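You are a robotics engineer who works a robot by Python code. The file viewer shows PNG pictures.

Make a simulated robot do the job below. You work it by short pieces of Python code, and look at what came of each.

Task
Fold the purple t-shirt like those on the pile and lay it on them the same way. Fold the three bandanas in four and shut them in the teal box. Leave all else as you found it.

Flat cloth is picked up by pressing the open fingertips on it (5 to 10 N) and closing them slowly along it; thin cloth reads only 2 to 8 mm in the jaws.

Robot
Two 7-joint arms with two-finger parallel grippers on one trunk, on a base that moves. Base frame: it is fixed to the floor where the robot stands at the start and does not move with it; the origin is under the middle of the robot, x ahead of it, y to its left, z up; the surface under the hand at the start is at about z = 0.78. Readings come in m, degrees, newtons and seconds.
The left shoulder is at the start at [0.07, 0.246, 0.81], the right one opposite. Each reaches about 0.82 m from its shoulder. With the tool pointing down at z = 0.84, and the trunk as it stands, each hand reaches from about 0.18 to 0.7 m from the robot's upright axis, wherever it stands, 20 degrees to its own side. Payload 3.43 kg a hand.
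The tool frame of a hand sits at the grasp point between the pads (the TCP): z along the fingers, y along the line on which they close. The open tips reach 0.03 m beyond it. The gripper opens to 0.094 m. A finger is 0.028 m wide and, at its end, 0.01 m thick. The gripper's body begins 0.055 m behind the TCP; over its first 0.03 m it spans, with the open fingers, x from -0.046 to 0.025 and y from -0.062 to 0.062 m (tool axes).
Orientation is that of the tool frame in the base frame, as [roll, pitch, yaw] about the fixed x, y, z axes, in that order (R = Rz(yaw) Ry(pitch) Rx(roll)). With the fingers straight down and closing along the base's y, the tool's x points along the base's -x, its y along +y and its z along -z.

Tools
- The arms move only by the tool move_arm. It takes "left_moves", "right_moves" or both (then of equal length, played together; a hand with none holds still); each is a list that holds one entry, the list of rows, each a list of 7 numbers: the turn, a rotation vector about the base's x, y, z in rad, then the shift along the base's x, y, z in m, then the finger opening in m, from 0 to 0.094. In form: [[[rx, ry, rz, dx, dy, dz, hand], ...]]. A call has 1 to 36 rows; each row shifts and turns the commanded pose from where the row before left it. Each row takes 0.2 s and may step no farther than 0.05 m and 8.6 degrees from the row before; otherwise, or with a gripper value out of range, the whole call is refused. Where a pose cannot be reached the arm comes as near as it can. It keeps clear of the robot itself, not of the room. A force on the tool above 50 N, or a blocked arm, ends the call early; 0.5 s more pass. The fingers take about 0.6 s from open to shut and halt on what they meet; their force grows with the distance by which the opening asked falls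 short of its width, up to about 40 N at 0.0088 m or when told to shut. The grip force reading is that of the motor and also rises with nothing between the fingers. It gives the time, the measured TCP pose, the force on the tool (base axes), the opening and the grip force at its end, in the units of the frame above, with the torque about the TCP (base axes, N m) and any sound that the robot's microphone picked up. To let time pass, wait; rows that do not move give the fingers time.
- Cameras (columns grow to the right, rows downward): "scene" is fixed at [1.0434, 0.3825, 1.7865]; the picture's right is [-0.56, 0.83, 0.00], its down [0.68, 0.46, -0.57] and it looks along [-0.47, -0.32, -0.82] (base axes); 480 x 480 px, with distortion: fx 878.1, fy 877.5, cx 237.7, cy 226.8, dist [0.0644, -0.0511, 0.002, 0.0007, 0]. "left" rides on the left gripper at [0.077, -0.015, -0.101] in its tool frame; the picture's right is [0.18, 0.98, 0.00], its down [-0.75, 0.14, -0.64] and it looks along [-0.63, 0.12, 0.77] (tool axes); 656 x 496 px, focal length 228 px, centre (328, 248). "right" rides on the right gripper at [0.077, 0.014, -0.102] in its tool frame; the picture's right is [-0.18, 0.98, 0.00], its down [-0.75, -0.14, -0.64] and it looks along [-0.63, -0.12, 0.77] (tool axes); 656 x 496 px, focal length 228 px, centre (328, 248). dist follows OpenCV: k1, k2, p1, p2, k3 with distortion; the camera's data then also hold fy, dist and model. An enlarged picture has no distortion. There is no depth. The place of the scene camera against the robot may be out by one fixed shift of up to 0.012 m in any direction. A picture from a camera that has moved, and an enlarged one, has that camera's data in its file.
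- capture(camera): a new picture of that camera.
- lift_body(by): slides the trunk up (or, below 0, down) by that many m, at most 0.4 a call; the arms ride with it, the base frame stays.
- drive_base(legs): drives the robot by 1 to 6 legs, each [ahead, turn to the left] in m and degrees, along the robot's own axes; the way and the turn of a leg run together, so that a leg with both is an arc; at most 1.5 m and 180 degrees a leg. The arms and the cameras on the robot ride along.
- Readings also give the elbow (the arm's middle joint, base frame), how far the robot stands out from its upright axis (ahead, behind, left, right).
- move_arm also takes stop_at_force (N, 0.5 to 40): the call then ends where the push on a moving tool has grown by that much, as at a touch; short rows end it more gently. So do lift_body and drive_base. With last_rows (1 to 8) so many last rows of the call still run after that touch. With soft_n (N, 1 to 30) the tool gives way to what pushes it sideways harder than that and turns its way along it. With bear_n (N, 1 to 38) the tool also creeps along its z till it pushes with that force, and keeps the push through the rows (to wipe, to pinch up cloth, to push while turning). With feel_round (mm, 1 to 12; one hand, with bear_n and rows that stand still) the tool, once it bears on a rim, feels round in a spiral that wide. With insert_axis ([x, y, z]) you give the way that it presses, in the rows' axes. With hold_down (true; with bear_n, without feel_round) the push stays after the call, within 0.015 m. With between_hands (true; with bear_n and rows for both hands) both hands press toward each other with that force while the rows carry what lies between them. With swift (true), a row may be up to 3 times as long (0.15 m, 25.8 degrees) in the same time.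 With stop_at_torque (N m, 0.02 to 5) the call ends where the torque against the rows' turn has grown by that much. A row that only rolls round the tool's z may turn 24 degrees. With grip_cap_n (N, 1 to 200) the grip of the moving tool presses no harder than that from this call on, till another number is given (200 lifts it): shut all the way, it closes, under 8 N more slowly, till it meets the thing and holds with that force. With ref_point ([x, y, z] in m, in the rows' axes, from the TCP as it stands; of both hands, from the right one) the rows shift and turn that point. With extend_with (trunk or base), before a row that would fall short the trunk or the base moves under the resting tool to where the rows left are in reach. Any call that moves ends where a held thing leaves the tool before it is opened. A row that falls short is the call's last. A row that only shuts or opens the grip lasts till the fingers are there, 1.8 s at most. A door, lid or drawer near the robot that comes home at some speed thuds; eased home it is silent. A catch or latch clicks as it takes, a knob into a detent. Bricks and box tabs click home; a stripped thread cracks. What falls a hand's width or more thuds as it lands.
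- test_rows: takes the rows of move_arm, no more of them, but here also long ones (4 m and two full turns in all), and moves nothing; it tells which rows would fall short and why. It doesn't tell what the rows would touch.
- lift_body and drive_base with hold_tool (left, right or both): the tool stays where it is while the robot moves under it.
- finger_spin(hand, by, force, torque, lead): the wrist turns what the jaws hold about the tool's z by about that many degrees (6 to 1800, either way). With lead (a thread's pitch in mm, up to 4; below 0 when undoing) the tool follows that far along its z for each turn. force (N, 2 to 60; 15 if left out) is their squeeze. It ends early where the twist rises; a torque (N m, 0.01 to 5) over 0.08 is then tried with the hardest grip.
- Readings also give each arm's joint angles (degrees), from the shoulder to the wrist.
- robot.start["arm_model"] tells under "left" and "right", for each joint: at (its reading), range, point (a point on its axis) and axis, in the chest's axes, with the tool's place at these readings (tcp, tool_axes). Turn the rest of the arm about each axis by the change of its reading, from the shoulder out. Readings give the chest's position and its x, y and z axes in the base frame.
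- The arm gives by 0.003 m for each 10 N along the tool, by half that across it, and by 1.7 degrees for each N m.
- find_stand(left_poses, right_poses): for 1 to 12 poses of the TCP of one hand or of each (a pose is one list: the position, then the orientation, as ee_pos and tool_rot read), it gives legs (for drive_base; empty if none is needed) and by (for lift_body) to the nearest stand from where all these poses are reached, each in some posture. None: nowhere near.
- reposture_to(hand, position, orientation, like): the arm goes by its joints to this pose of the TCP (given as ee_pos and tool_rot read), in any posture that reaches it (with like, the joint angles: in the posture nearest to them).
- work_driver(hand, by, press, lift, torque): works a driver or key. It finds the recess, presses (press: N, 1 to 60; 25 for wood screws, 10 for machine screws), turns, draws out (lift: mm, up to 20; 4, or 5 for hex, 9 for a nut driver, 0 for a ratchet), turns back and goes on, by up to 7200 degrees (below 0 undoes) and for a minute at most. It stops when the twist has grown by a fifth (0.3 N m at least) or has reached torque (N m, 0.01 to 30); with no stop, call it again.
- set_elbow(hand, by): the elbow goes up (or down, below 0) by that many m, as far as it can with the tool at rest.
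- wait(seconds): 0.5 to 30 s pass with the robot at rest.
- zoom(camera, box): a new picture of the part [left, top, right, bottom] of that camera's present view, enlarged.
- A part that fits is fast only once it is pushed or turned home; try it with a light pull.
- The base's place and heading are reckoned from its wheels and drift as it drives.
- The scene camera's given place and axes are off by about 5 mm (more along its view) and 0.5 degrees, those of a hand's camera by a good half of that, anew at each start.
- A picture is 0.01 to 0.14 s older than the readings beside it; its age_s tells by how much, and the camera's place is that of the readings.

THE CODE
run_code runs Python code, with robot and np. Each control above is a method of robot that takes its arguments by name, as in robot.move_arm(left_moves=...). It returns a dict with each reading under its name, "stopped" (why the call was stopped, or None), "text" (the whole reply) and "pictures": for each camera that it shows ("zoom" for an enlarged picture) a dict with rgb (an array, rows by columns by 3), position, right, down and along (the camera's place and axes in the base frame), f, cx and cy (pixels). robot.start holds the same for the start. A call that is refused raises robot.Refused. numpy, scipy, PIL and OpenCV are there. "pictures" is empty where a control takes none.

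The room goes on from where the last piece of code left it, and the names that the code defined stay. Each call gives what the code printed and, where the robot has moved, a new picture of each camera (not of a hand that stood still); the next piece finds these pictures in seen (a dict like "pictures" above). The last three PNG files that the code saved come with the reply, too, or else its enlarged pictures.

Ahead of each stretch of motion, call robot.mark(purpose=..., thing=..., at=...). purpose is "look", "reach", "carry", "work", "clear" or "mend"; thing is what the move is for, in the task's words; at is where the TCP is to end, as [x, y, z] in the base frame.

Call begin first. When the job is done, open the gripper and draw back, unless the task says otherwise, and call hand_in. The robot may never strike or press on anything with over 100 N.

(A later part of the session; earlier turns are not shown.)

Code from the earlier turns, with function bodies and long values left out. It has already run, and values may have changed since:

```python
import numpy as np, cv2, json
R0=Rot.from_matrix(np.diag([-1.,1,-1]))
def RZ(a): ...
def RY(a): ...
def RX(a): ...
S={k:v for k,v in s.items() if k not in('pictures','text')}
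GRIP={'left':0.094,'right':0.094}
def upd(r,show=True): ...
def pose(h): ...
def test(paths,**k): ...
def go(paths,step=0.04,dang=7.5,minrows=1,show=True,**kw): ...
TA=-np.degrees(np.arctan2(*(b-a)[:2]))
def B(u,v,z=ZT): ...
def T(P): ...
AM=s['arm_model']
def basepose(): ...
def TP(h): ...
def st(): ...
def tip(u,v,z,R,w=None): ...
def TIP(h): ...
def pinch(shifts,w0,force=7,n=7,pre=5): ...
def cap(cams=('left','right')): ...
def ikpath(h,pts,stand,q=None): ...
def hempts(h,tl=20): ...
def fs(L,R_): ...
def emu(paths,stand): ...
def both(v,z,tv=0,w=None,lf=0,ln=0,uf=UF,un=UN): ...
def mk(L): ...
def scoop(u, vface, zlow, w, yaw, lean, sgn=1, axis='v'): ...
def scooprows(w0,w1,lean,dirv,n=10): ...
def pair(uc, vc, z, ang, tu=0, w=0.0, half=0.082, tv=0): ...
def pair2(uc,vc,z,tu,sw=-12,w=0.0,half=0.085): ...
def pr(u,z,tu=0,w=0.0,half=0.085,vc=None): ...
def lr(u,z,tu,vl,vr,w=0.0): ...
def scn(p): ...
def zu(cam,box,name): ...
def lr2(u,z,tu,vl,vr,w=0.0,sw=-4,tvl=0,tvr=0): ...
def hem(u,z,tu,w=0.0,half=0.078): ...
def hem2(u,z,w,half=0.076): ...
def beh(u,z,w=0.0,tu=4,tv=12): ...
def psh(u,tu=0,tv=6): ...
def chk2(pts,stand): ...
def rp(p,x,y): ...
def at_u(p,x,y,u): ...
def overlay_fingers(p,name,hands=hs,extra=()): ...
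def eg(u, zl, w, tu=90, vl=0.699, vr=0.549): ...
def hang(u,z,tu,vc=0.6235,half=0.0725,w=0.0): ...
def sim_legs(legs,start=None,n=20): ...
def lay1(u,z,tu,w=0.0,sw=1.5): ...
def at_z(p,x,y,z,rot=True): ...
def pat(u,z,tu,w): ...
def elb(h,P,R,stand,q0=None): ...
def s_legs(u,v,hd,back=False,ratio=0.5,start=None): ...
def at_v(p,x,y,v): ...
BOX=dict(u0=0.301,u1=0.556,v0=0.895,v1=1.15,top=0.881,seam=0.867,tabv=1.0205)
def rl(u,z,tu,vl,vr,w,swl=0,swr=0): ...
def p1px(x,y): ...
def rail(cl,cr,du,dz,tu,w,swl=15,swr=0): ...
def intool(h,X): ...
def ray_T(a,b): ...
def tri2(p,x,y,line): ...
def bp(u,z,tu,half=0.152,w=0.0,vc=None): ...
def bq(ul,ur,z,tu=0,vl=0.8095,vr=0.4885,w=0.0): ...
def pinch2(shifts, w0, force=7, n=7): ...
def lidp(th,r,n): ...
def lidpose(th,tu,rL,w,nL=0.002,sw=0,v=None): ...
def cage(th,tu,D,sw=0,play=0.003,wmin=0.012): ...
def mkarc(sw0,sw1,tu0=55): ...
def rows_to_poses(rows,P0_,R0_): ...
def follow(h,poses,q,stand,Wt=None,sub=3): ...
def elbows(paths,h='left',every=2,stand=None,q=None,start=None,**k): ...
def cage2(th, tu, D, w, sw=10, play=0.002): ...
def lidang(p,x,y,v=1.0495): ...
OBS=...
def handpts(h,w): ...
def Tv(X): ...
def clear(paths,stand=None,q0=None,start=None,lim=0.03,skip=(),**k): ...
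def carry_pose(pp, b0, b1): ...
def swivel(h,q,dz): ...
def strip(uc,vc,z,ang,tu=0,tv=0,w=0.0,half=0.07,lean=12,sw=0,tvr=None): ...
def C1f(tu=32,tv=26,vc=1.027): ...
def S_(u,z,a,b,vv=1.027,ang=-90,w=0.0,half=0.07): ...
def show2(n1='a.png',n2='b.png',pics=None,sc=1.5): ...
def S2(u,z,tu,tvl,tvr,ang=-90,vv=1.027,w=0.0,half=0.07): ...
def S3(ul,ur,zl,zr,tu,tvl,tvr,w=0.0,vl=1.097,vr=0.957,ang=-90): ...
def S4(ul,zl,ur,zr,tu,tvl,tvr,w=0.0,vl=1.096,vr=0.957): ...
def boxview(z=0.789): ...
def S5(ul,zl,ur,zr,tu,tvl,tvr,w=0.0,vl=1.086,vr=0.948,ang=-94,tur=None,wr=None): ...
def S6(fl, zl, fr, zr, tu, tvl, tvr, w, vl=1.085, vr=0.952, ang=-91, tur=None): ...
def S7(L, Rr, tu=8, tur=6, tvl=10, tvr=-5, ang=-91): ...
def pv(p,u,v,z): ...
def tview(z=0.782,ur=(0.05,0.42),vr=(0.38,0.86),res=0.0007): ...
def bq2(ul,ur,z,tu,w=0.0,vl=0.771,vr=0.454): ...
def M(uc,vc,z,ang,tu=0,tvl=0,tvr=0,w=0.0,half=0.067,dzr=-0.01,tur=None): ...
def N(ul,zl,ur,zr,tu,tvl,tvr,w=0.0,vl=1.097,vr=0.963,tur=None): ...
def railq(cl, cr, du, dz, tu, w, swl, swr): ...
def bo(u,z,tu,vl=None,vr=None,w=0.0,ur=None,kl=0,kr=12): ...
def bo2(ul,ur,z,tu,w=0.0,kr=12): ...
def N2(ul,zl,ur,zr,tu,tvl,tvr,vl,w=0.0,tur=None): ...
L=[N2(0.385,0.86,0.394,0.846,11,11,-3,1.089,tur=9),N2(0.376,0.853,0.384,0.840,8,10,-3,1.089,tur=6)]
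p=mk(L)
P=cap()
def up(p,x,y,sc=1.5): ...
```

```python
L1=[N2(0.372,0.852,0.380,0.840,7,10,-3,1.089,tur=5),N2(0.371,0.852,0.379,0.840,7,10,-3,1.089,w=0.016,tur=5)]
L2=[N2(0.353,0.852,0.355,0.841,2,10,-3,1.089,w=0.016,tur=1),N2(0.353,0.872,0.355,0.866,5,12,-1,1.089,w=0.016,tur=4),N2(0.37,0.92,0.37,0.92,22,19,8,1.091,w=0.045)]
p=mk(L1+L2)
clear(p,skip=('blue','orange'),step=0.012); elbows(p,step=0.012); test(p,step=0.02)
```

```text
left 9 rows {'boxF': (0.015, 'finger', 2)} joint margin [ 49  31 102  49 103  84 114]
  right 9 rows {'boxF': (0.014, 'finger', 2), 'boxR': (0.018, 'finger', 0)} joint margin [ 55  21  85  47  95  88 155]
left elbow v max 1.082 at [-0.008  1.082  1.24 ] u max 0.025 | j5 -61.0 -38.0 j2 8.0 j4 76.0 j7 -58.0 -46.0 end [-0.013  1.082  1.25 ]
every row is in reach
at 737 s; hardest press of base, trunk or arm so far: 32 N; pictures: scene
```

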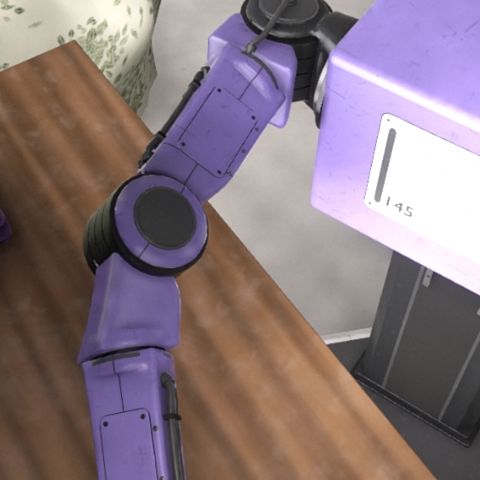

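```python
robot.mark(purpose='clear',thing='orange bandana',at=[float(x) for x in L2[-1][0][0]])
r=go(mk(L1[:1]),step=0.012,show=False)
r=go(mk(L1[1:]),minrows=3,show=False)
r=go(mk(L2[:1]),step=0.008,minrows=3)
zu('left',(150,190,400,360),'a.png'); zu('right',(250,180,510,350),'b.png')
```

```text
t 740.7 stopped: None
  left [1.0248, 0.4447, 0.8816] [178.4, -9.8, 68.2] F [-0.4, -0.8, 0.4] w 0.0165 g 0.1
  right [0.9745, 0.3119, 0.8702] [-178.9, 8.6, -111.4] F [-0.2, -0.9, -0.1] w 0.0154 g 0.0
  | left joints allow a turn about the tool's z of: [120.0, -250.0]
  | right joints allow a turn about the tool's z of: [200.0, -180.0]
  | hardest press of base, trunk or arm so far: 32 N
  | stops so far: 1
at 741 s; hardest press of base, trunk or arm so far: 32 N; pictures: scene, right, left, a.png, b.png
```

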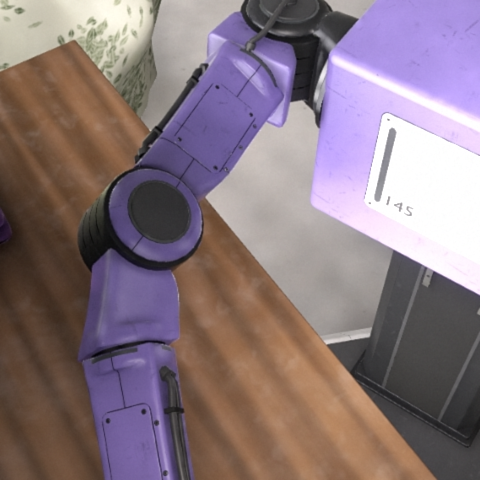

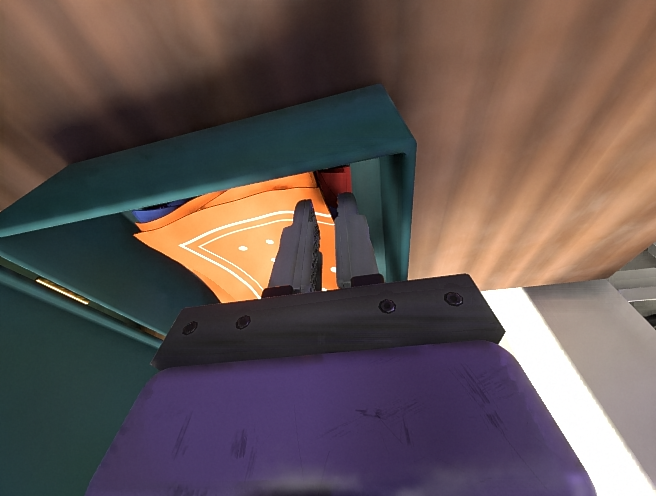

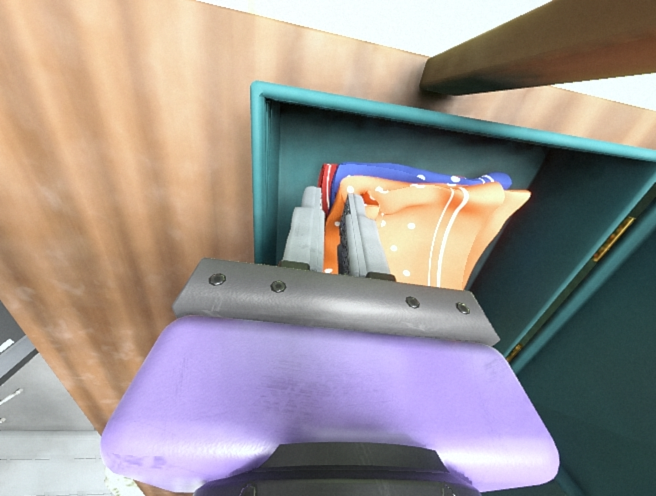

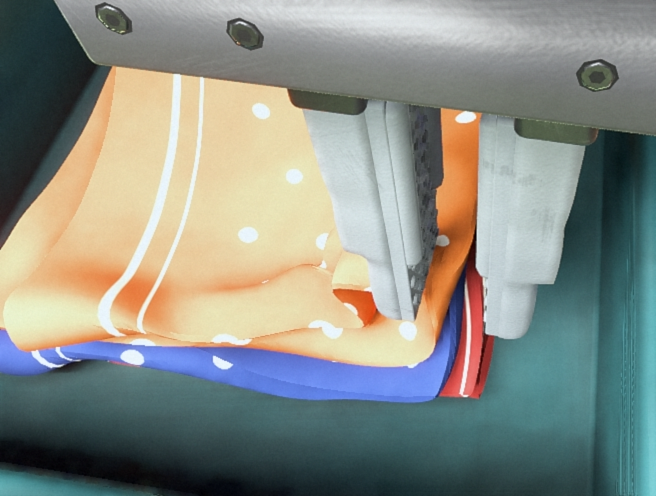

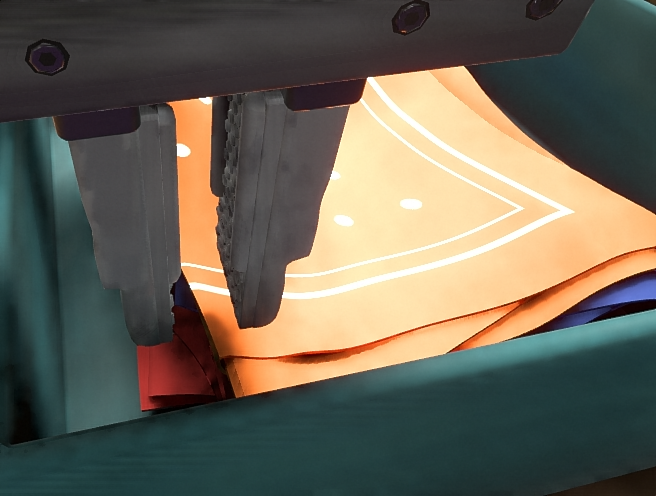

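```python
r=go(mk(L2[1:]),step=0.025)
P=boxview(0.835)
```

```text
t 742.2 stopped: None
  left [1.0301, 0.4408, 0.9458] [158.0, -19.0, 68.3] F [-0.8, -1.2, 0.5] w 0.0454 g 0.1
  right [0.9779, 0.3061, 0.9455] [-157.0, 19.5, -107.1] F [-1.0, -0.8, -2.5] w 0.0446 g 0.1
  | left joints allow a turn about the tool's z of: [130.0, -260.0]
  | right joints allow a turn about the tool's z of: [190.0, -190.0]
  | hardest press of base, trunk or arm so far: 32 N
  | stops so far: 1
at 742 s; hardest press of base, trunk or arm so far: 32 N; pictures: scene, right, left, o1.png, o2.png, o3.png
```

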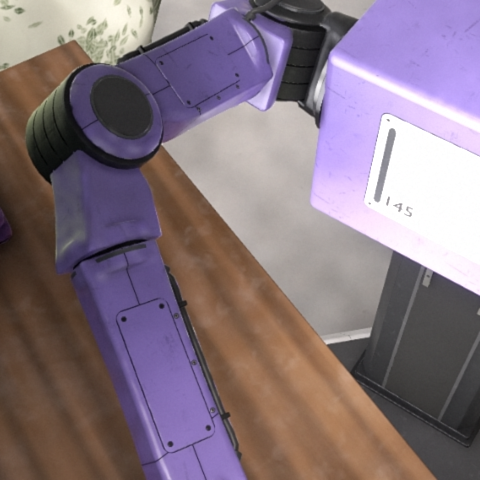

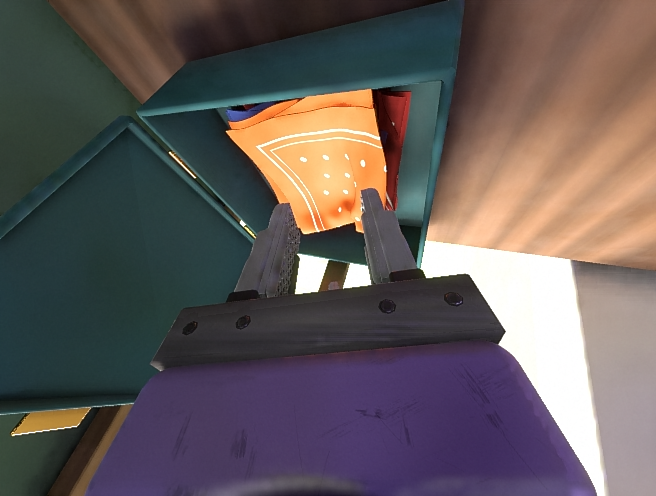

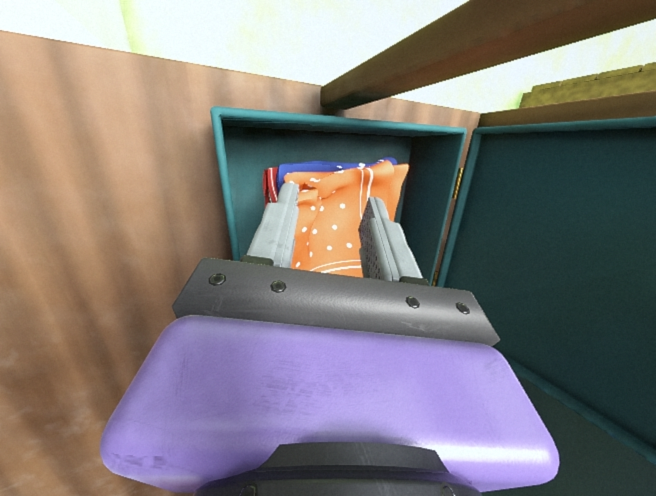

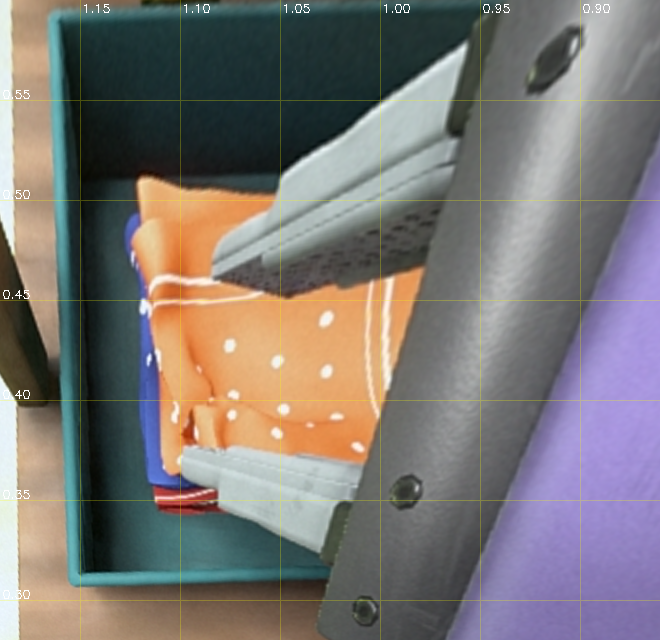

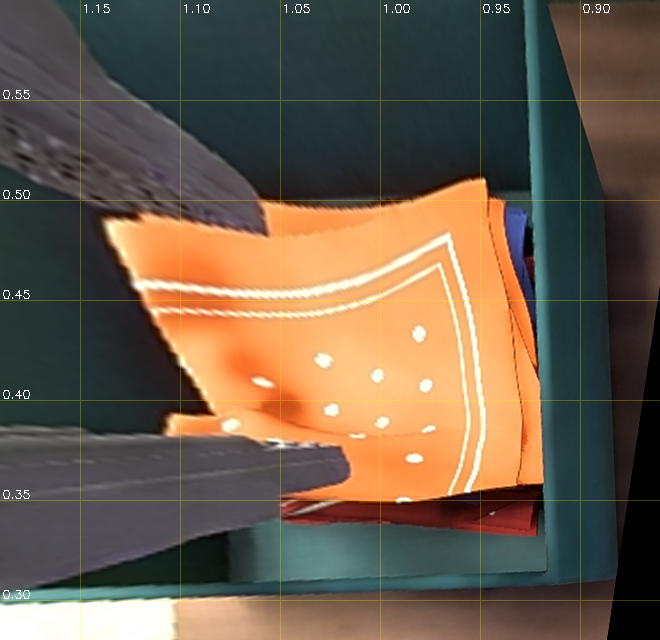

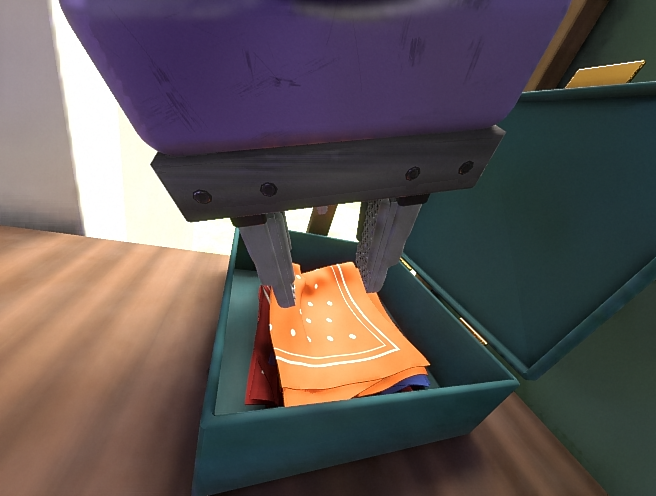

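```python
zu('left',(230,200,420,350),'a.png'); zu('right',(240,240,450,420),'b.png'); zu('right',(500,20,656,140),'c.png')
```

```text
at 742 s; hardest press of base, trunk or arm so far: 32 N; pictures: a.png, b.png, c.png
```

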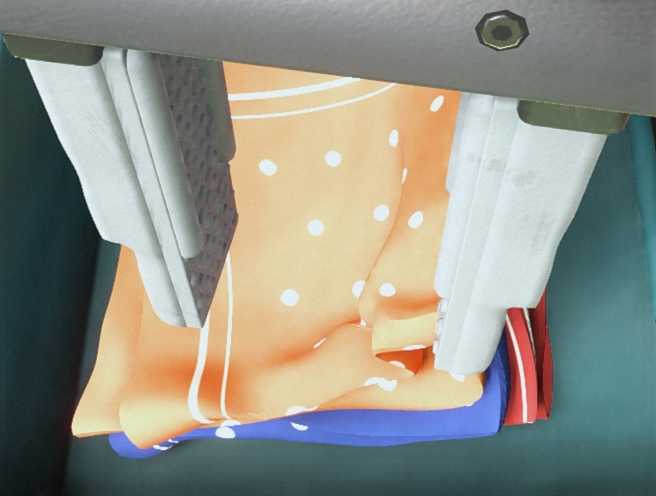

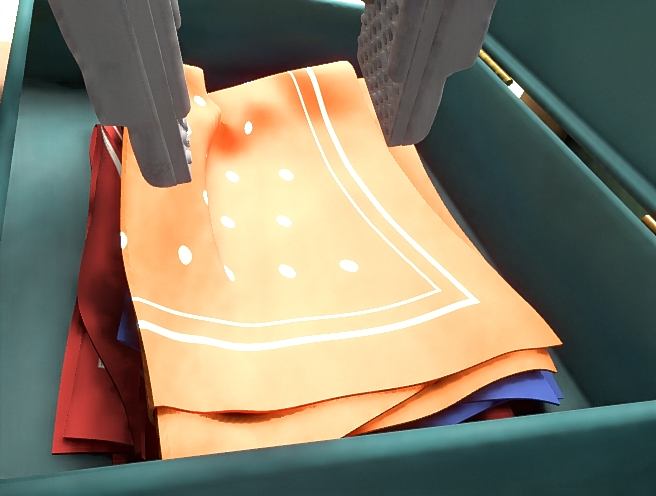

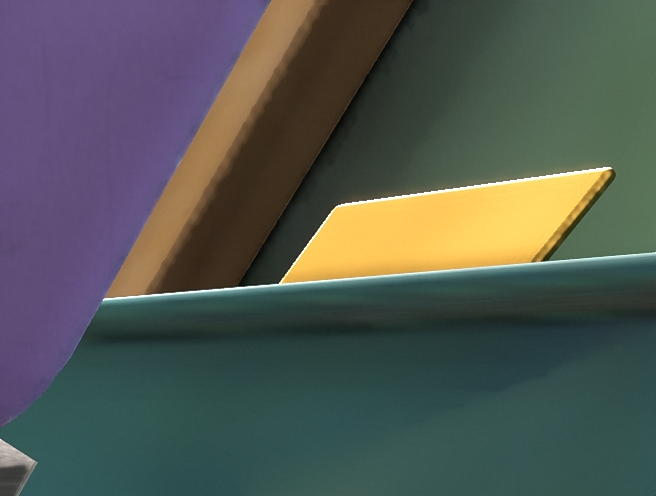

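```python
pz=zu('right',(500,20,656,140),'c.png')
for v_,xy in ((1.0495,(337,207)),(0.9995,(612,169))):
    print(lidang(pz,*xy,v=v_))
b0=basepose(); print(b0,S['chest position'])
legs=[[-0.025,-29.5]]
tr=sim_legs(legs); print(tr[-1])
cur={h:(*pose(h),GRIP[h]) for h in('left','right')}
best={}
for b in tr:
    pp=carry_pose((cur['left'],cur['right']),b0,b)
    for h,(Pp,R,w) in zip(('left','right'),pp):
        Lh=handpts(h,w); X=Tv(Pp+R.apply([l[:3] for l in Lh])); rad=np.array([l[3] for l in Lh])
        for k_,bx in OBS.items():
            if k_ in('blue','orange'): continue
            bx=np.array(bx); dd=np.linalg.norm(np.maximum(0,np.maximum(bx[:,0]-X,X-bx[:,1])),axis=1)-rad
            if dd.min()<best.get((h,k_),(9,))[0]: best[(h,k_)]=(round(float(dd.min()),3),Lh[dd.argmin()][4])
print({k:v for k,v in best.items() if v[0]<0.1})
print([T(x[0]).round(3) for x in pp])
print(S.keys()); print({k:v for k,v in S.items() if 'stand' in k})
print(AM['left']['range'])
```

```text
(array([0.59036351, 1.0495    , 1.13429297]), np.float64(95.42058346881946), np.float64(0.2684936470946541))
(array([0.58524913, 0.9995    , 1.13116174]), np.float64(94.38339440517717), np.float64(0.26493669669286607))
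(np.float64(-0.2053), np.float64(0.6845), np.float64(22.068685313568295)) [0.3609, 0.279, 1.124]
[-0.22982402  0.68135027 -7.43131469]
{('left', 'postL'): (0.073, 'finger'), ('left', 'boxF'): (0.044, 'finger'), ('left', 'boxR'): (0.037, 'finger'), ('left', 'boxL'): (0.062, 'finger'), ('left', 'lid'): (0.087, 'finger'), ('right', 'boxF'): (0.044, 'finger'), ('right', 'boxR'): (0.037, 'finger')}
[array([0.457, 0.75 , 0.946]), array([0.387, 0.624, 0.946])]
dict_keys(['stopped', 'time_s', 'left_ee_pos', 'left_tool_rot', 'left_wrist_force', 'left_ft_torque', 'left_width', 'left_grasp_force', 'left_joint angles', 'left_elbow', 'right_ee_pos', 'right_tool_rot', 'right_wrist_force', 'right_ft_torque', 'right_width', 'right_grasp_force', 'right_joint angles', 'right_elbow', 'trunk travel left (down, up)', 'robot x, y, heading', 'stands out', 'chest position', 'chest axes', 'arm_model', "left joints allow a turn about the tool's z of", "right joints allow a turn about the tool's z of", 'left_mean force', 'right_mean force', 'stopped in row 7 (left hand)', 'the left forearm leant on something, up to 46 N', 'hardest press of base, trunk or arm so far', 'stops so far', 'stopped in row 8 (left hand)', 'left hand out of reach, approached as far as the arm can'])
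{'stands out': [0.72, 0.27, 0.38, 0.34]}
[[-66.0, 170.0], [-23.0, 147.0], [-147.0, 147.0], [2.0, 144.0], [-164.0, 164.0], [-164.0, 164.0], [-172.0, 172.0]]
at 742 s; hardest press of base, trunk or arm so far: 32 N; pictures: c.png
```

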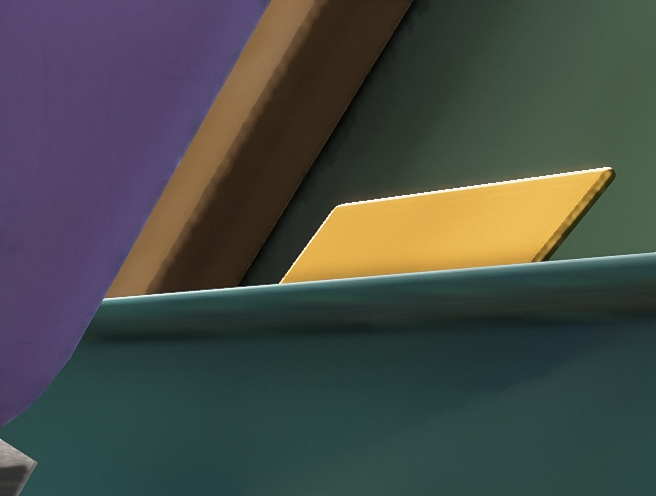

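```python
P=show2(sc=2)
print(T(P['right']['position']),T(P['left']['position']))
```

```text
[0.3146 0.8324 1.002 ] [0.308  1.1266 1.0558]
at 742 s; hardest press of base, trunk or arm so far: 32 N; pictures: a.png, b.png
```

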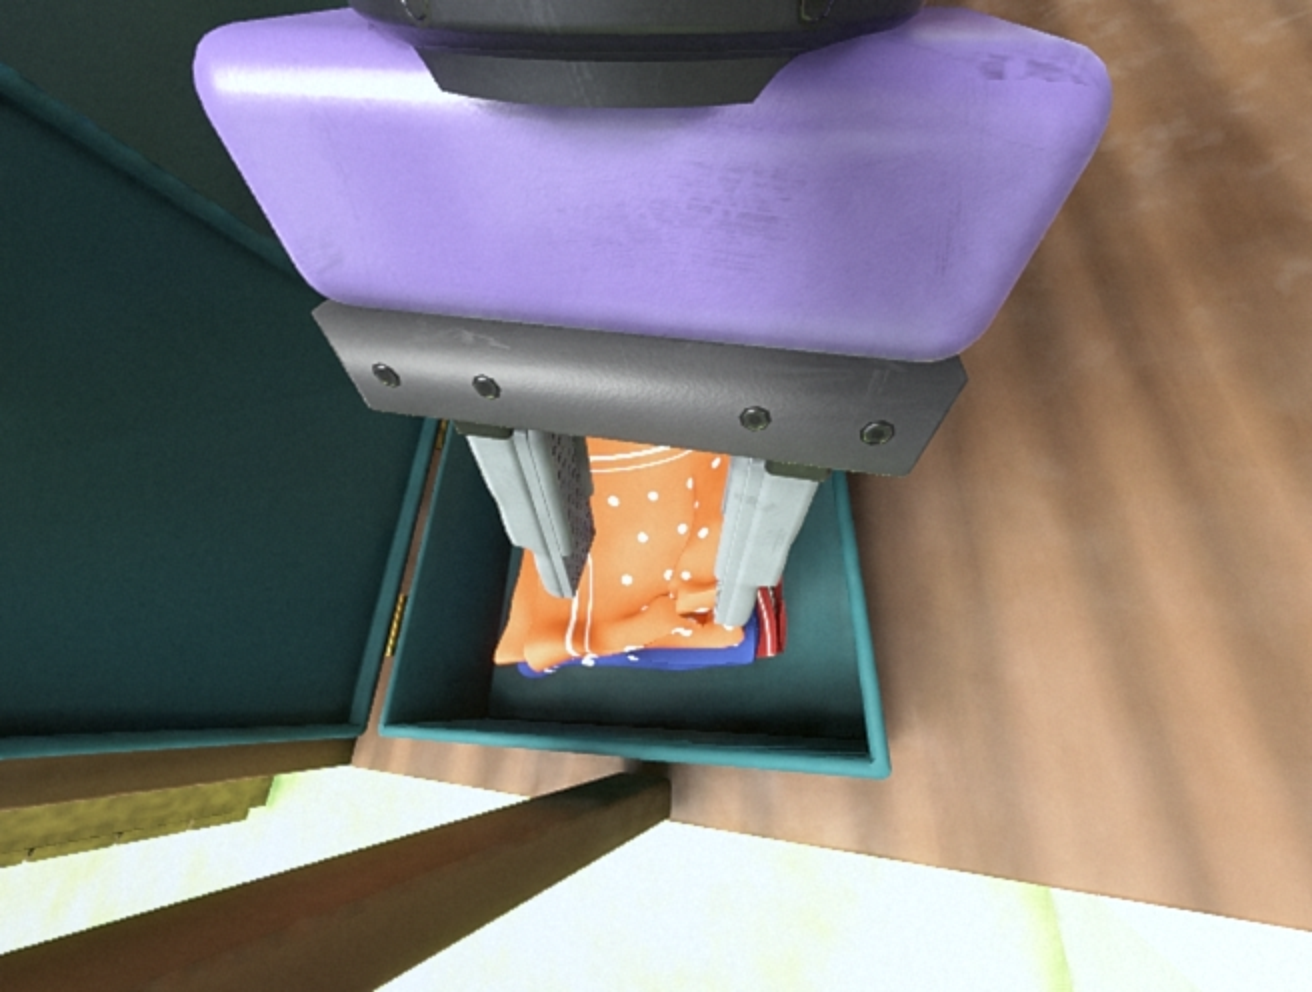

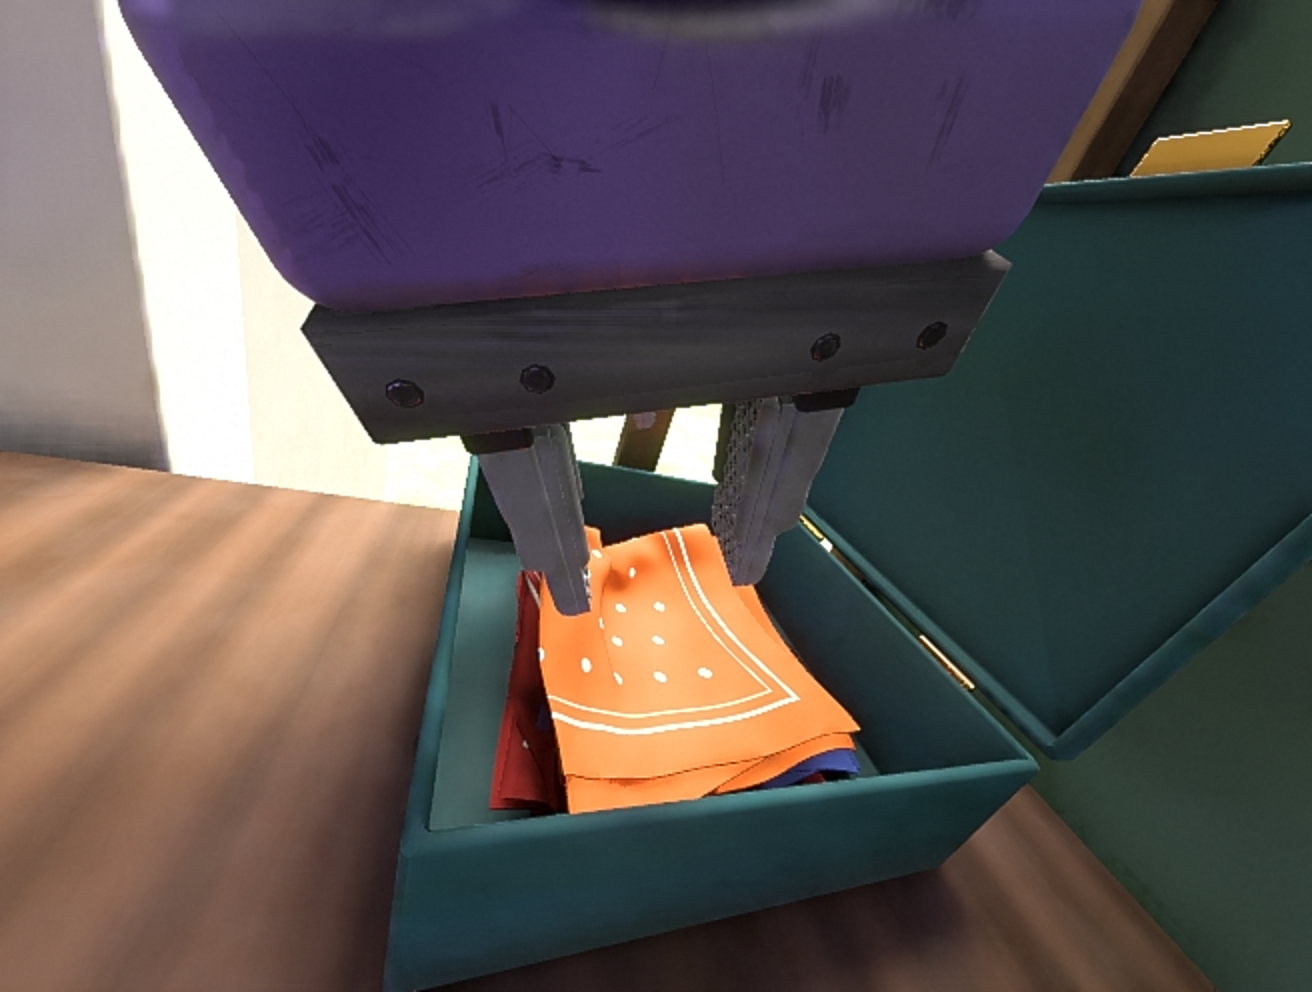

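```python
pr,pl=P['right'],P['left']
for nm,p_,xy in (('FR',pr,(402,855)),('BR',pr,(1038,766)),('FL r',pr,(474,456)),('FL l',pl,(889,775)),('BL l',pl,(379,733))):
    print(nm,at_z(p_,xy[0]/2,xy[1]/2,0.867).round(4))
for v_ in (0.895,0.90,0.905):
    a=at_v(pr,1052/2,752/2,v_); b=at_v(pr,1311/2,530/2,v_); print(v_,a.round(3),b.round(3),np.degrees(np.arctan2(b[2]-a[2],a[0]-b[0])))
for v_ in (1.05,1.06,1.07,1.08,1.09):
    print(v_,lidang(pz,337,207,v=v_)[0].round(3),lidang(pz,612,169,v=v_-0.05)[0].round(3),lidang(pz,612,169,v=v_-0.06)[0].round(3))
for v_ in (0.9,):
    a=at_v(pl,0,68/2,v_); b=at_v(pl,290/2,265/2,v_); print(v_,a.round(3),b.round(3),np.degrees(np.arctan2(a[2]-b[2],b[0]-a[0])))
```

```text
FR [0.3102 0.8956 0.867 ]
BR [0.5602 0.9063 0.867 ]
FL r [0.3038 1.1201 0.867 ]
FL l [0.3076 1.1506 0.867 ]
BL l [0.5511 1.1597 0.867 ]
0.895 [0.522 0.895 0.896] [0.535 0.895 0.996] 97.10998586706923
0.9 [0.539 0.9   0.888] [0.552 0.9   0.996] 97.10998586706923
0.905 [0.555 0.905 0.879] [0.57  0.905 0.995] 97.10998586706928
1.05 [0.591 1.05  1.135] [0.586 1.    1.132] [0.57  0.99  1.124]
1.06 [0.604 1.06  1.141] [0.602 1.01  1.139] [0.586 1.    1.132]
1.07 [0.616 1.07  1.147] [0.618 1.02  1.147] [0.602 1.01  1.139]
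1.08 [0.629 1.08  1.153] [0.635 1.03  1.155] [0.618 1.02  1.147]
1.09 [0.642 1.09  1.159] [0.651 1.04  1.162] [0.635 1.03  1.155]
0.9 [0.619 0.9   1.074] [0.611 0.9   0.964] 94.4221234324325
at 742 s; hardest press of base, trunk or arm so far: 32 N; pictures: none, as the robot has not moved
```

```python
HU,HZ=0.563,0.868
LY=2.3; LV=1.033
def lp(th,tu,rL,nL,w,sw=10,back=0.0,up=0.0):
    # lower pad's tip at (rL,nL) of the lid
    L=lidp(th,rL,nL); t=np.radians(tu); m=np.array([np.cos(t),np.sin(t)]); d=np.array([np.sin(t),-np.cos(t)])
    C=L+(w/2+up)*m-d*(0.012*np.sin(np.radians(abs(sw)))+back)
    R=RZ(TA+LY)*RY(-tu)*RX(sw)*RZ(-90)*R0
    return tip(C[0],LV-(HU-C[0])*np.tan(np.radians(LY)),C[1],R,w)
def arc(sw0,sw1,th0=97.5):
    K=[(th0,56,.227,.000,.050),(88,56,.227,.002,.047),(76,55,.227,.003,.042),(63,54,.227,.003,.036),(50,53,.229,.002,.034),(37,52,.243,.000,.034),(25,51,.257,-.003,.034),(12,50,.261,-.007,.038),(0,49,.263,-.011,.042)]
    return [lp(th,tu,r,n,w,sw0+(sw1-sw0)*min(1,th/92)) for th,tu,r,n,w in K]
b0=basepose()
for legs in ([[-0.025,-27.0]],):
    b1=sim_legs(legs)[-1]; print(b1)
    pp=carry_pose((cur['left'],cur['right']),b0,b1)
    for cz in (1.124,1.2):
      for sw0 in (10,25):
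        A=arc(sw0,10)
        pre=lp(97.5,56,.227,0,0.07,10,back=0.06,up=-0.002)
        p={'left':[pre]+A}
        stand=(*b1,cz); s0={'left':(pp[0][0]+np.array([0,0,cz-1.124]),pp[0][1],0.045)}
        print('cz',cz,'sw0',sw0)
        clear(p,stand=stand,start=s0,skip=('blue','orange','lid'),lim=0.06)
        o=elbows(p,stand=stand,start=s0)
```

```text
[-0.22979341  0.68080941 -4.93131469]
cz 1.124 sw0 10
  left 35 rows {'pillar': (-0.049, 'elbow', 34), 'wall': (0.017, 'elbow', 34), 'postL': (0.054, 'cam', 15), 'rail': (0.01, 'wrist', 14), 'boxF': (0.009, 'finger', 34)} joint margin [ -3  43 108  10  26 100 128]
left elbow v max 1.185 at [-0.043  1.185  1.196] u max 0.105 | j5 -138.0 -63.0 j2 20.0 j4 134.0 j7 -44.0 23.0 end [-0.043  1.185  1.196]
cz 1.124 sw0 25
  left 35 rows {'pillar': (0.025, 'elbow', 29), 'postL': (0.054, 'cam', 15), 'rail': (0.01, 'wrist', 14), 'boxF': (0.009, 'finger', 34)} joint margin [  6  43 108  11  42  87 122]
left elbow v max 1.109 at [-0.031  1.109  1.318] u max 0.105 | j5 -122.0 -63.0 j2 20.0 j4 133.0 j7 -44.0 50.0 end [0.044 1.092 1.271]
cz 1.2 sw0 10
  left 31 rows {'pillar': (-0.044, 'elbow', 27), 'wall': (0.024, 'elbow', 27), 'postL': (0.053, 'cam', 12), 'rail': (0.01, 'wrist', 11), 'boxF': (0.009, 'finger', 30)} joint margin [ 14  43 109  14  12 101 129]
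left elbow v max 1.178 at [-0.032  1.178  1.282] u max 0.105 | j5 -152.0 -64.0 j2 20.0 j4 130.0 j7 -43.0 39.0 end [0.005 1.168 1.252]
cz 1.2 sw0 25
  left 31 rows {'pillar': (0.017, 'elbow', 25), 'postL': (0.053, 'cam', 12), 'rail': (0.01, 'wrist', 11), 'boxF': (0.009, 'finger', 30)} joint margin [ 20  43 109  15  34  83 114]
left elbow v max 1.117 at [0.011 1.117 1.353] u max 0.105 | j5 -130.0 -64.0 j2 20.0 j4 129.0 j7 -43.0 58.0 end [0.081 1.09  1.287]
at 742 s; hardest press of base, trunk or arm so far: 32 N; pictures: none, as the robot has not moved
```

```python
def arc(sw0,sw1,tue=49,th0=97.5,tu1=59):
    K=[(th0,.226,.000,.053),(88,.226,.002,.050),(76,.227,.003,.044),(63,.227,.003,.037),(50,.229,.002,.034),(37,.243,.000,.034),(25,.257,-.003,.034),(12,.261,-.007,.038),(0,.263,-.011,.042)]
    return [lp(th,np.interp(th,[0,50,80,100],[tue,53,tu1,tu1]),r,n,w,np.interp(th,[30,92],[sw0,sw1])) for th,r,n,w in K]
for legs in ([[-0.025,-27.0]],[[-0.035,-24]],[[-0.035,-30]]):
    b1=sim_legs(legs)[-1]; print(b1)
    pp=carry_pose((cur['left'],cur['right']),b0,b1)
    for cz in (1.124,):
      for sw0,tue in ((25,49),(33,49),(33,40),(40,45)):
        A=arc(sw0,12,tue)
        pre=lp(97.5,59,.227,0,0.07,12,back=0.06,up=-0.002)
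        p={'left':[pre]+A}
        stand=(*b1,cz); s0={'left':(pp[0][0]+np.array([0,0,cz-1.124]),pp[0][1],0.045)}
        print('cz',cz,'sw0',sw0,tue)
        clear(p,stand=stand,start=s0,skip=('blue','orange','lid'),lim=0.08)
        o=elbows(p,stand=stand,start=s0)
```

```text
[-0.22979341  0.68080941 -4.93131469]
cz 1.124 sw0 25 49
  left 35 rows {'pillar': (0.047, 'elbow', 30), 'postL': (0.059, 'cam', 15), 'rail': (0.024, 'wrist', 14), 'boxF': (0.009, 'finger', 34), 'boxR': (0.072, 'body', 34), 'back': (0.076, 'finger', 16)} joint margin [  9  43 109  12  42  89 120]
left elbow v max 1.087 at [0.002 1.087 1.316] u max 0.105 | j5 -122.0 -63.0 j2 20.0 j4 132.0 j7 -43.0 52.0 end [0.047 1.082 1.279]
cz 1.124 sw0 33 49
  left 35 rows {'pillar': (0.057, 'elbow', 9), 'postL': (0.059, 'cam', 15), 'rail': (0.024, 'wrist', 14), 'boxF': (0.009, 'finger', 34), 'boxR': (0.06, 'body', 34), 'back': (0.076, 'finger', 16)} joint margin [ 13  43 109  15  54  86 113]
left elbow v max 1.077 at [0.024 1.077 1.307] u max 0.105 | j5 -110.0 -63.0 j2 20.0 j4 129.0 j7 -43.0 59.0 end [0.075 1.021 1.294]
cz 1.124 sw0 33 40
  left 35 rows {'pillar': (0.057, 'elbow', 9), 'postL': (0.059, 'cam', 15), 'rail': (0.024, 'wrist', 14), 'boxF': (0.009, 'finger', 34), 'boxR': (0.058, 'body', 34), 'back': (0.076, 'finger', 16)} joint margin [ 13  43 109  18  63  92 129]
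left elbow v max 1.077 at [0.024 1.077 1.307] u max 0.105 | j5 -101.0 -63.0 j2 20.0 j4 126.0 j7 -43.0 42.0 end [0.068 1.025 1.299]
cz 1.124 sw0 40 45
  left 35 rows {'pillar': (0.057, 'elbow', 9), 'postL': (0.059, 'cam', 15), 'rail': (0.024, 'wrist', 14), 'boxF': (0.009, 'finger', 34), 'boxR': (0.048, 'body', 34), 'back': (0.076, 'finger', 16)} joint margin [ 16  40 109  19  68  87 118]
left elbow v max 1.077 at [0.024 1.077 1.307] u max 0.105 | j5 -96.0 -63.0 j2 17.0 j4 125.0 j7 -43.0 54.0 end [0.087 0.978 1.297]
[-0.2395102   0.67842552 -1.93131469]
cz 1.124 sw0 25 49
  left 33 rows {'pillar': (0.07, 'elbow', 29), 'postL': (0.059, 'cam', 13), 'rail': (0.025, 'wrist', 12), 'boxF': (0.009, 'finger', 32), 'boxR': (0.072, 'body', 32), 'back': (0.078, 'finger', 15)} joint margin [ 14  42 108  17  43  94 120]
left elbow v max 1.064 at [0.019 1.064 1.303] u max 0.086 | j5 -121.0 -63.0 j2 19.0 j4 127.0 j7 -44.0 52.0 end [0.037 1.06  1.287]
cz 1.124 sw0 33 49
  left 33 rows {'pillar': (0.07, 'elbow', 8), 'postL': (0.059, 'cam', 13), 'rail': (0.025, 'wrist', 12), 'boxF': (0.009, 'finger', 32), 'boxR': (0.06, 'body', 32), 'back': (0.078, 'finger', 15)} joint margin [ 17  41 108  20  55  91 115]
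left elbow v max 1.064 at [0.019 1.064 1.303] u max 0.087 | j5 -109.0 -63.0 j2 18.0 j4 124.0 j7 -44.0 57.0 end [0.06  1.    1.296]
cz 1.124 sw0 33 40
  left 33 rows {'pillar': (0.07, 'elbow', 8), 'postL': (0.059, 'cam', 13), 'rail': (0.025, 'wrist', 13), 'boxF': (0.009, 'finger', 32), 'boxR': (0.058, 'body', 32), 'back': (0.077, 'finger', 15)} joint margin [ 17  42 108  23  64  97 128]
left elbow v max 1.064 at [0.019 1.064 1.303] u max 0.087 | j5 -100.0 -63.0 j2 19.0 j4 121.0 j7 -44.0 40.0 end [0.054 1.005 1.301]
cz 1.124 sw0 40 45
  left 33 rows {'pillar': (0.07, 'elbow', 8), 'postL': (0.059, 'cam', 13), 'rail': (0.025, 'wrist', 12), 'boxF': (0.009, 'finger', 32), 'boxR': (0.048, 'body', 32), 'back': (0.078, 'finger', 15)} joint margin [ 20  33 108  24  69  92 121]
left elbow v max 1.064 at [0.019 1.064 1.303] u max 0.087 | j5 -95.0 -63.0 j2 10.0 j4 120.0 j7 -44.0 51.0 end [0.07  0.961 1.296]
[-0.23963954  0.68024184 -7.93131469]
cz 1.124 sw0 25 49
  left 36 rows {'pillar': (0.036, 'elbow', 32), 'postL': (0.059, 'cam', 16), 'rail': (0.024, 'wrist', 15), 'boxF': (0.009, 'finger', 35), 'boxR': (0.072, 'body', 35), 'back': (0.076, 'finger', 17)} joint margin [  6  43 109  12  41  87 122]
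left elbow v max 1.098 at [-0.002  1.098  1.306] u max 0.109 | j5 -123.0 -64.0 j2 20.0 j4 132.0 j7 -43.0 50.0 end [0.041 1.094 1.269]
cz 1.124 sw0 33 49
  left 36 rows {'pillar': (0.053, 'elbow', 10), 'postL': (0.059, 'cam', 16), 'rail': (0.024, 'wrist', 15), 'boxF': (0.009, 'finger', 35), 'boxR': (0.06, 'body', 35), 'back': (0.076, 'finger', 17)} joint margin [ 11  43 109  14  53  84 114]
left elbow v max 1.081 at [0.021 1.081 1.303] u max 0.109 | j5 -111.0 -64.0 j2 20.0 j4 130.0 j7 -43.0 58.0 end [0.073 1.032 1.288]
cz 1.124 sw0 33 40
  left 36 rows {'pillar': (0.053, 'elbow', 10), 'postL': (0.059, 'cam', 16), 'rail': (0.024, 'wrist', 15), 'boxF': (0.009, 'finger', 35), 'boxR': (0.058, 'body', 35), 'back': (0.077, 'finger', 17)} joint margin [ 11  43 109  17  61  89 129]
left elbow v max 1.081 at [0.021 1.081 1.303] u max 0.11 | j5 -103.0 -64.0 j2 20.0 j4 127.0 j7 -43.0 42.0 end [0.067 1.035 1.294]
cz 1.124 sw0 40 45
  left 36 rows {'pillar': (0.053, 'elbow', 10), 'postL': (0.059, 'cam', 16), 'rail': (0.024, 'wrist', 15), 'boxF': (0.009, 'finger', 35), 'boxR': (0.048, 'body', 35), 'back': (0.077, 'finger', 17)} joint margin [ 14  43 109  19  66  84 118]
left elbow v max 1.081 at [0.021 1.081 1.303] u max 0.109 | j5 -98.0 -64.0 j2 20.0 j4 125.0 j7 -43.0 54.0 end [0.088 0.988 1.294]
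at 742 s; hardest press of base, trunk or arm so far: 32 N; pictures: none, as the robot has not moved
```

```python
legs=[[-0.035,-24.5]]; b1=sim_legs(legs)[-1]; print(b1)
A=arc(28,12,42)
pre=lp(97.5,59,.227,0,0.07,12,back=0.06,up=-0.002)
far=lp(101,59,.226,0,0.053,12)
r=test(emu({'left':[pre,far]},(*b1,1.124)),step=0.15,dang=25) if False else None
for nm,pp_ in (('pre',pre),('97.5',A[0]),('101',far),('0',A[-1])):
    e=emu({'left':[pp_]},(*b1,1.124))['left'][0]
    p0,R0_=pose('left'); rv=(e[1]*R0_.inv()).as_rotvec()
    print(nm,robot.test_rows(left_moves=[[[*map(float,rv),*map(float,e[0]-p0),0.05]]])['text'])
```

```text
[-0.23952584  0.67857668 -2.43131469]
pre every row is in reach
97.5 every row is in reach
101 every row is in reach
0 every row is in reach
at 742 s; hardest press of base, trunk or arm so far: 32 N; pictures: scene
```

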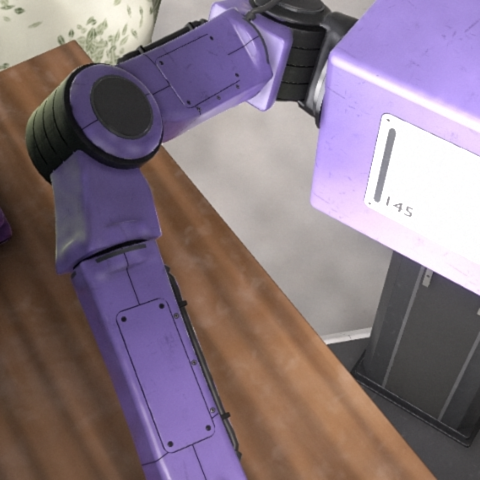

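```python
robot.mark(purpose='reach',thing='lid of the teal box',at=[float(x) for x in A[0][0]])
r=robot.drive_base(legs=legs); upd(r,True); print(basepose()); st()
```

```text
t 744.2 stopped: None
  left [1.0028, 0.1561, 0.9461] [158.0, -19.1, 43.9] F [-1.4, -0.9, 1.0] w 0.0454 g 0.0
  right [0.8995, 0.055, 0.9465] [-157.0, 19.5, -131.4] F [-1.7, -0.8, -2.2] w 0.0446 g 0.1
  | hardest press of base, trunk or arm so far: 32 N
  | stops so far: 1
(np.float64(-0.2359), np.float64(0.6795), np.float64(-2.131314686431704))
  left T [0.4382 0.8076 0.9461] q [120.3, 14.5, 39.6, 76.9, -62.5, -57.6, -44.9] elbow [0.1014 0.9652 1.248 ]
  right T [0.3795 0.6755 0.9465] q [113.9, 8.6, 56.1, 80.5, -70.3, -53.3, 18.1] elbow [0.0937 0.3994 1.227 ]
at 744 s; hardest press of base, trunk or arm so far: 32 N; pictures: scene, right, left
```

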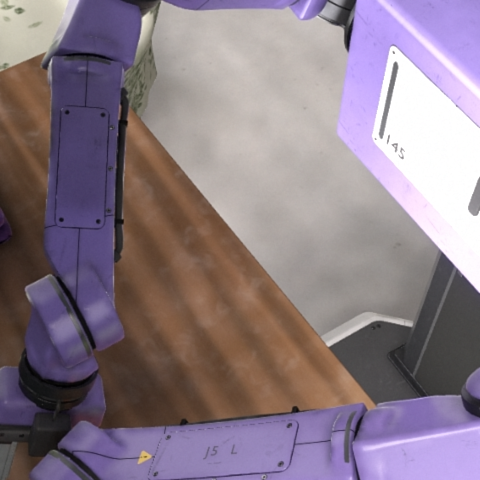

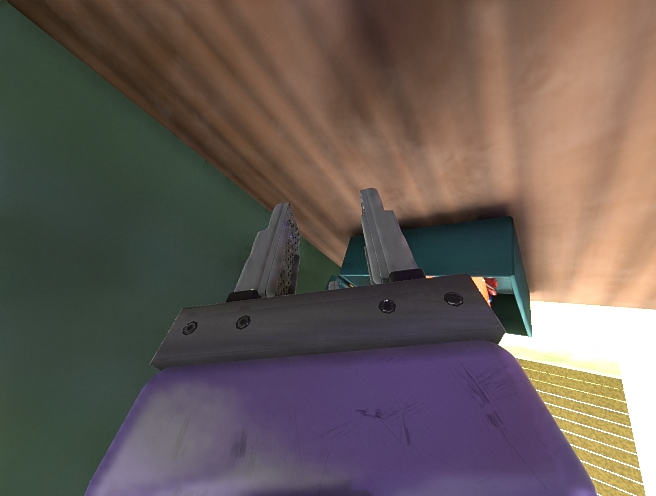

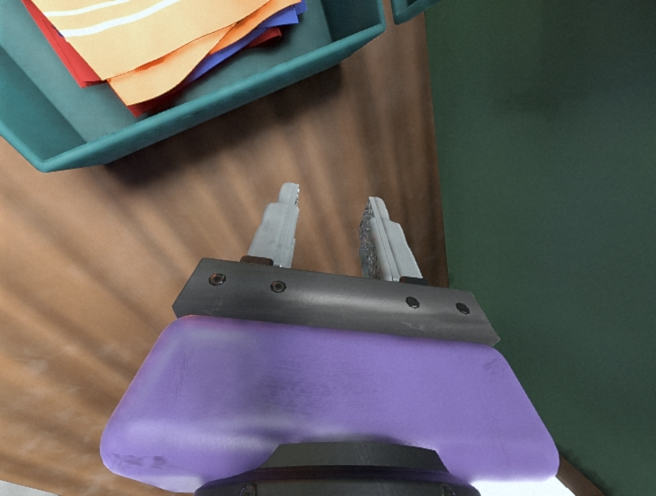

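```python
OBS['lid']=((0.565,0.615),(0.9,1.16),(0.868,1.14))
pre=lp(97.5,59,.227,0,0.07,12,back=0.055,up=-0.002)
mid=tip(0.485,0.93,1.05,RZ(TA-10)*RY(-44)*RX(14)*RZ(-90)*R0,0.06)
p={'left':[mid,pre]}
print(T(pre[0]),T(pre[0]+pre[1].apply([0,0,0.03])))
clear(p,skip=('blue','orange'),lim=0.08); elbows(p); r=test(p)
```

```text
[0.5355 1.0257 1.1661] [0.5603 1.0329 1.151 ]
  left 9 rows {'postL': (0.062, 'cam', 8), 'rail': (0.025, 'wrist', 8), 'lid': (0.017, 'finger', 7)} joint margin [ 30  41 110  56  84 109 132]
left elbow v max 1.05 at [0.035 1.05  1.302] u max 0.087 | j5 -80.0 -66.0 j2 18.0 j4 88.0 j7 -40.0 -24.0 end [0.05  1.044 1.29 ]
every row is in reach
at 744 s; hardest press of base, trunk or arm so far: 32 N; pictures: scene
```

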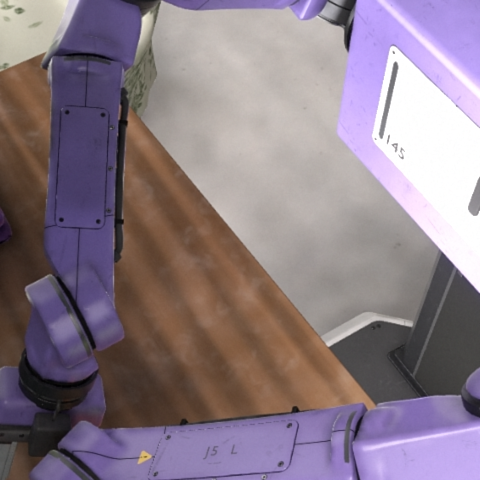

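```python
r=go(p); st(); P=show2()
```

```text
t 746.7 stopped: None
  left [1.1739, 0.3236, 1.1657] [120.6, -6.2, 81.0] F [-2.9, -1.9, 1.2] w 0.0705 g 0.0
  right [0.8998, 0.0554, 0.9464] [-157.0, 19.5, -131.4] F [-1.2, -0.9, -2.1] w 0.0446 g 0.0
  | left joints allow a turn about the tool's z of: [140.0, -280.0]
  | hardest press of base, trunk or arm so far: 32 N
  | stops so far: 1
  left T [0.5353 1.0264 1.1657] q [135.0, 28.9, 29.8, 65.6, -78.2, -41.2, -28.2] elbow [0.0486 1.0411 1.29  ]
  right T [0.3796 0.6759 0.9464] q [113.9, 8.6, 56.1, 80.5, -70.3, -53.3, 18.1] elbow [0.0937 0.3994 1.226 ]
at 747 s; hardest press of base, trunk or arm so far: 32 N; pictures: scene, left, a.png, b.png
```

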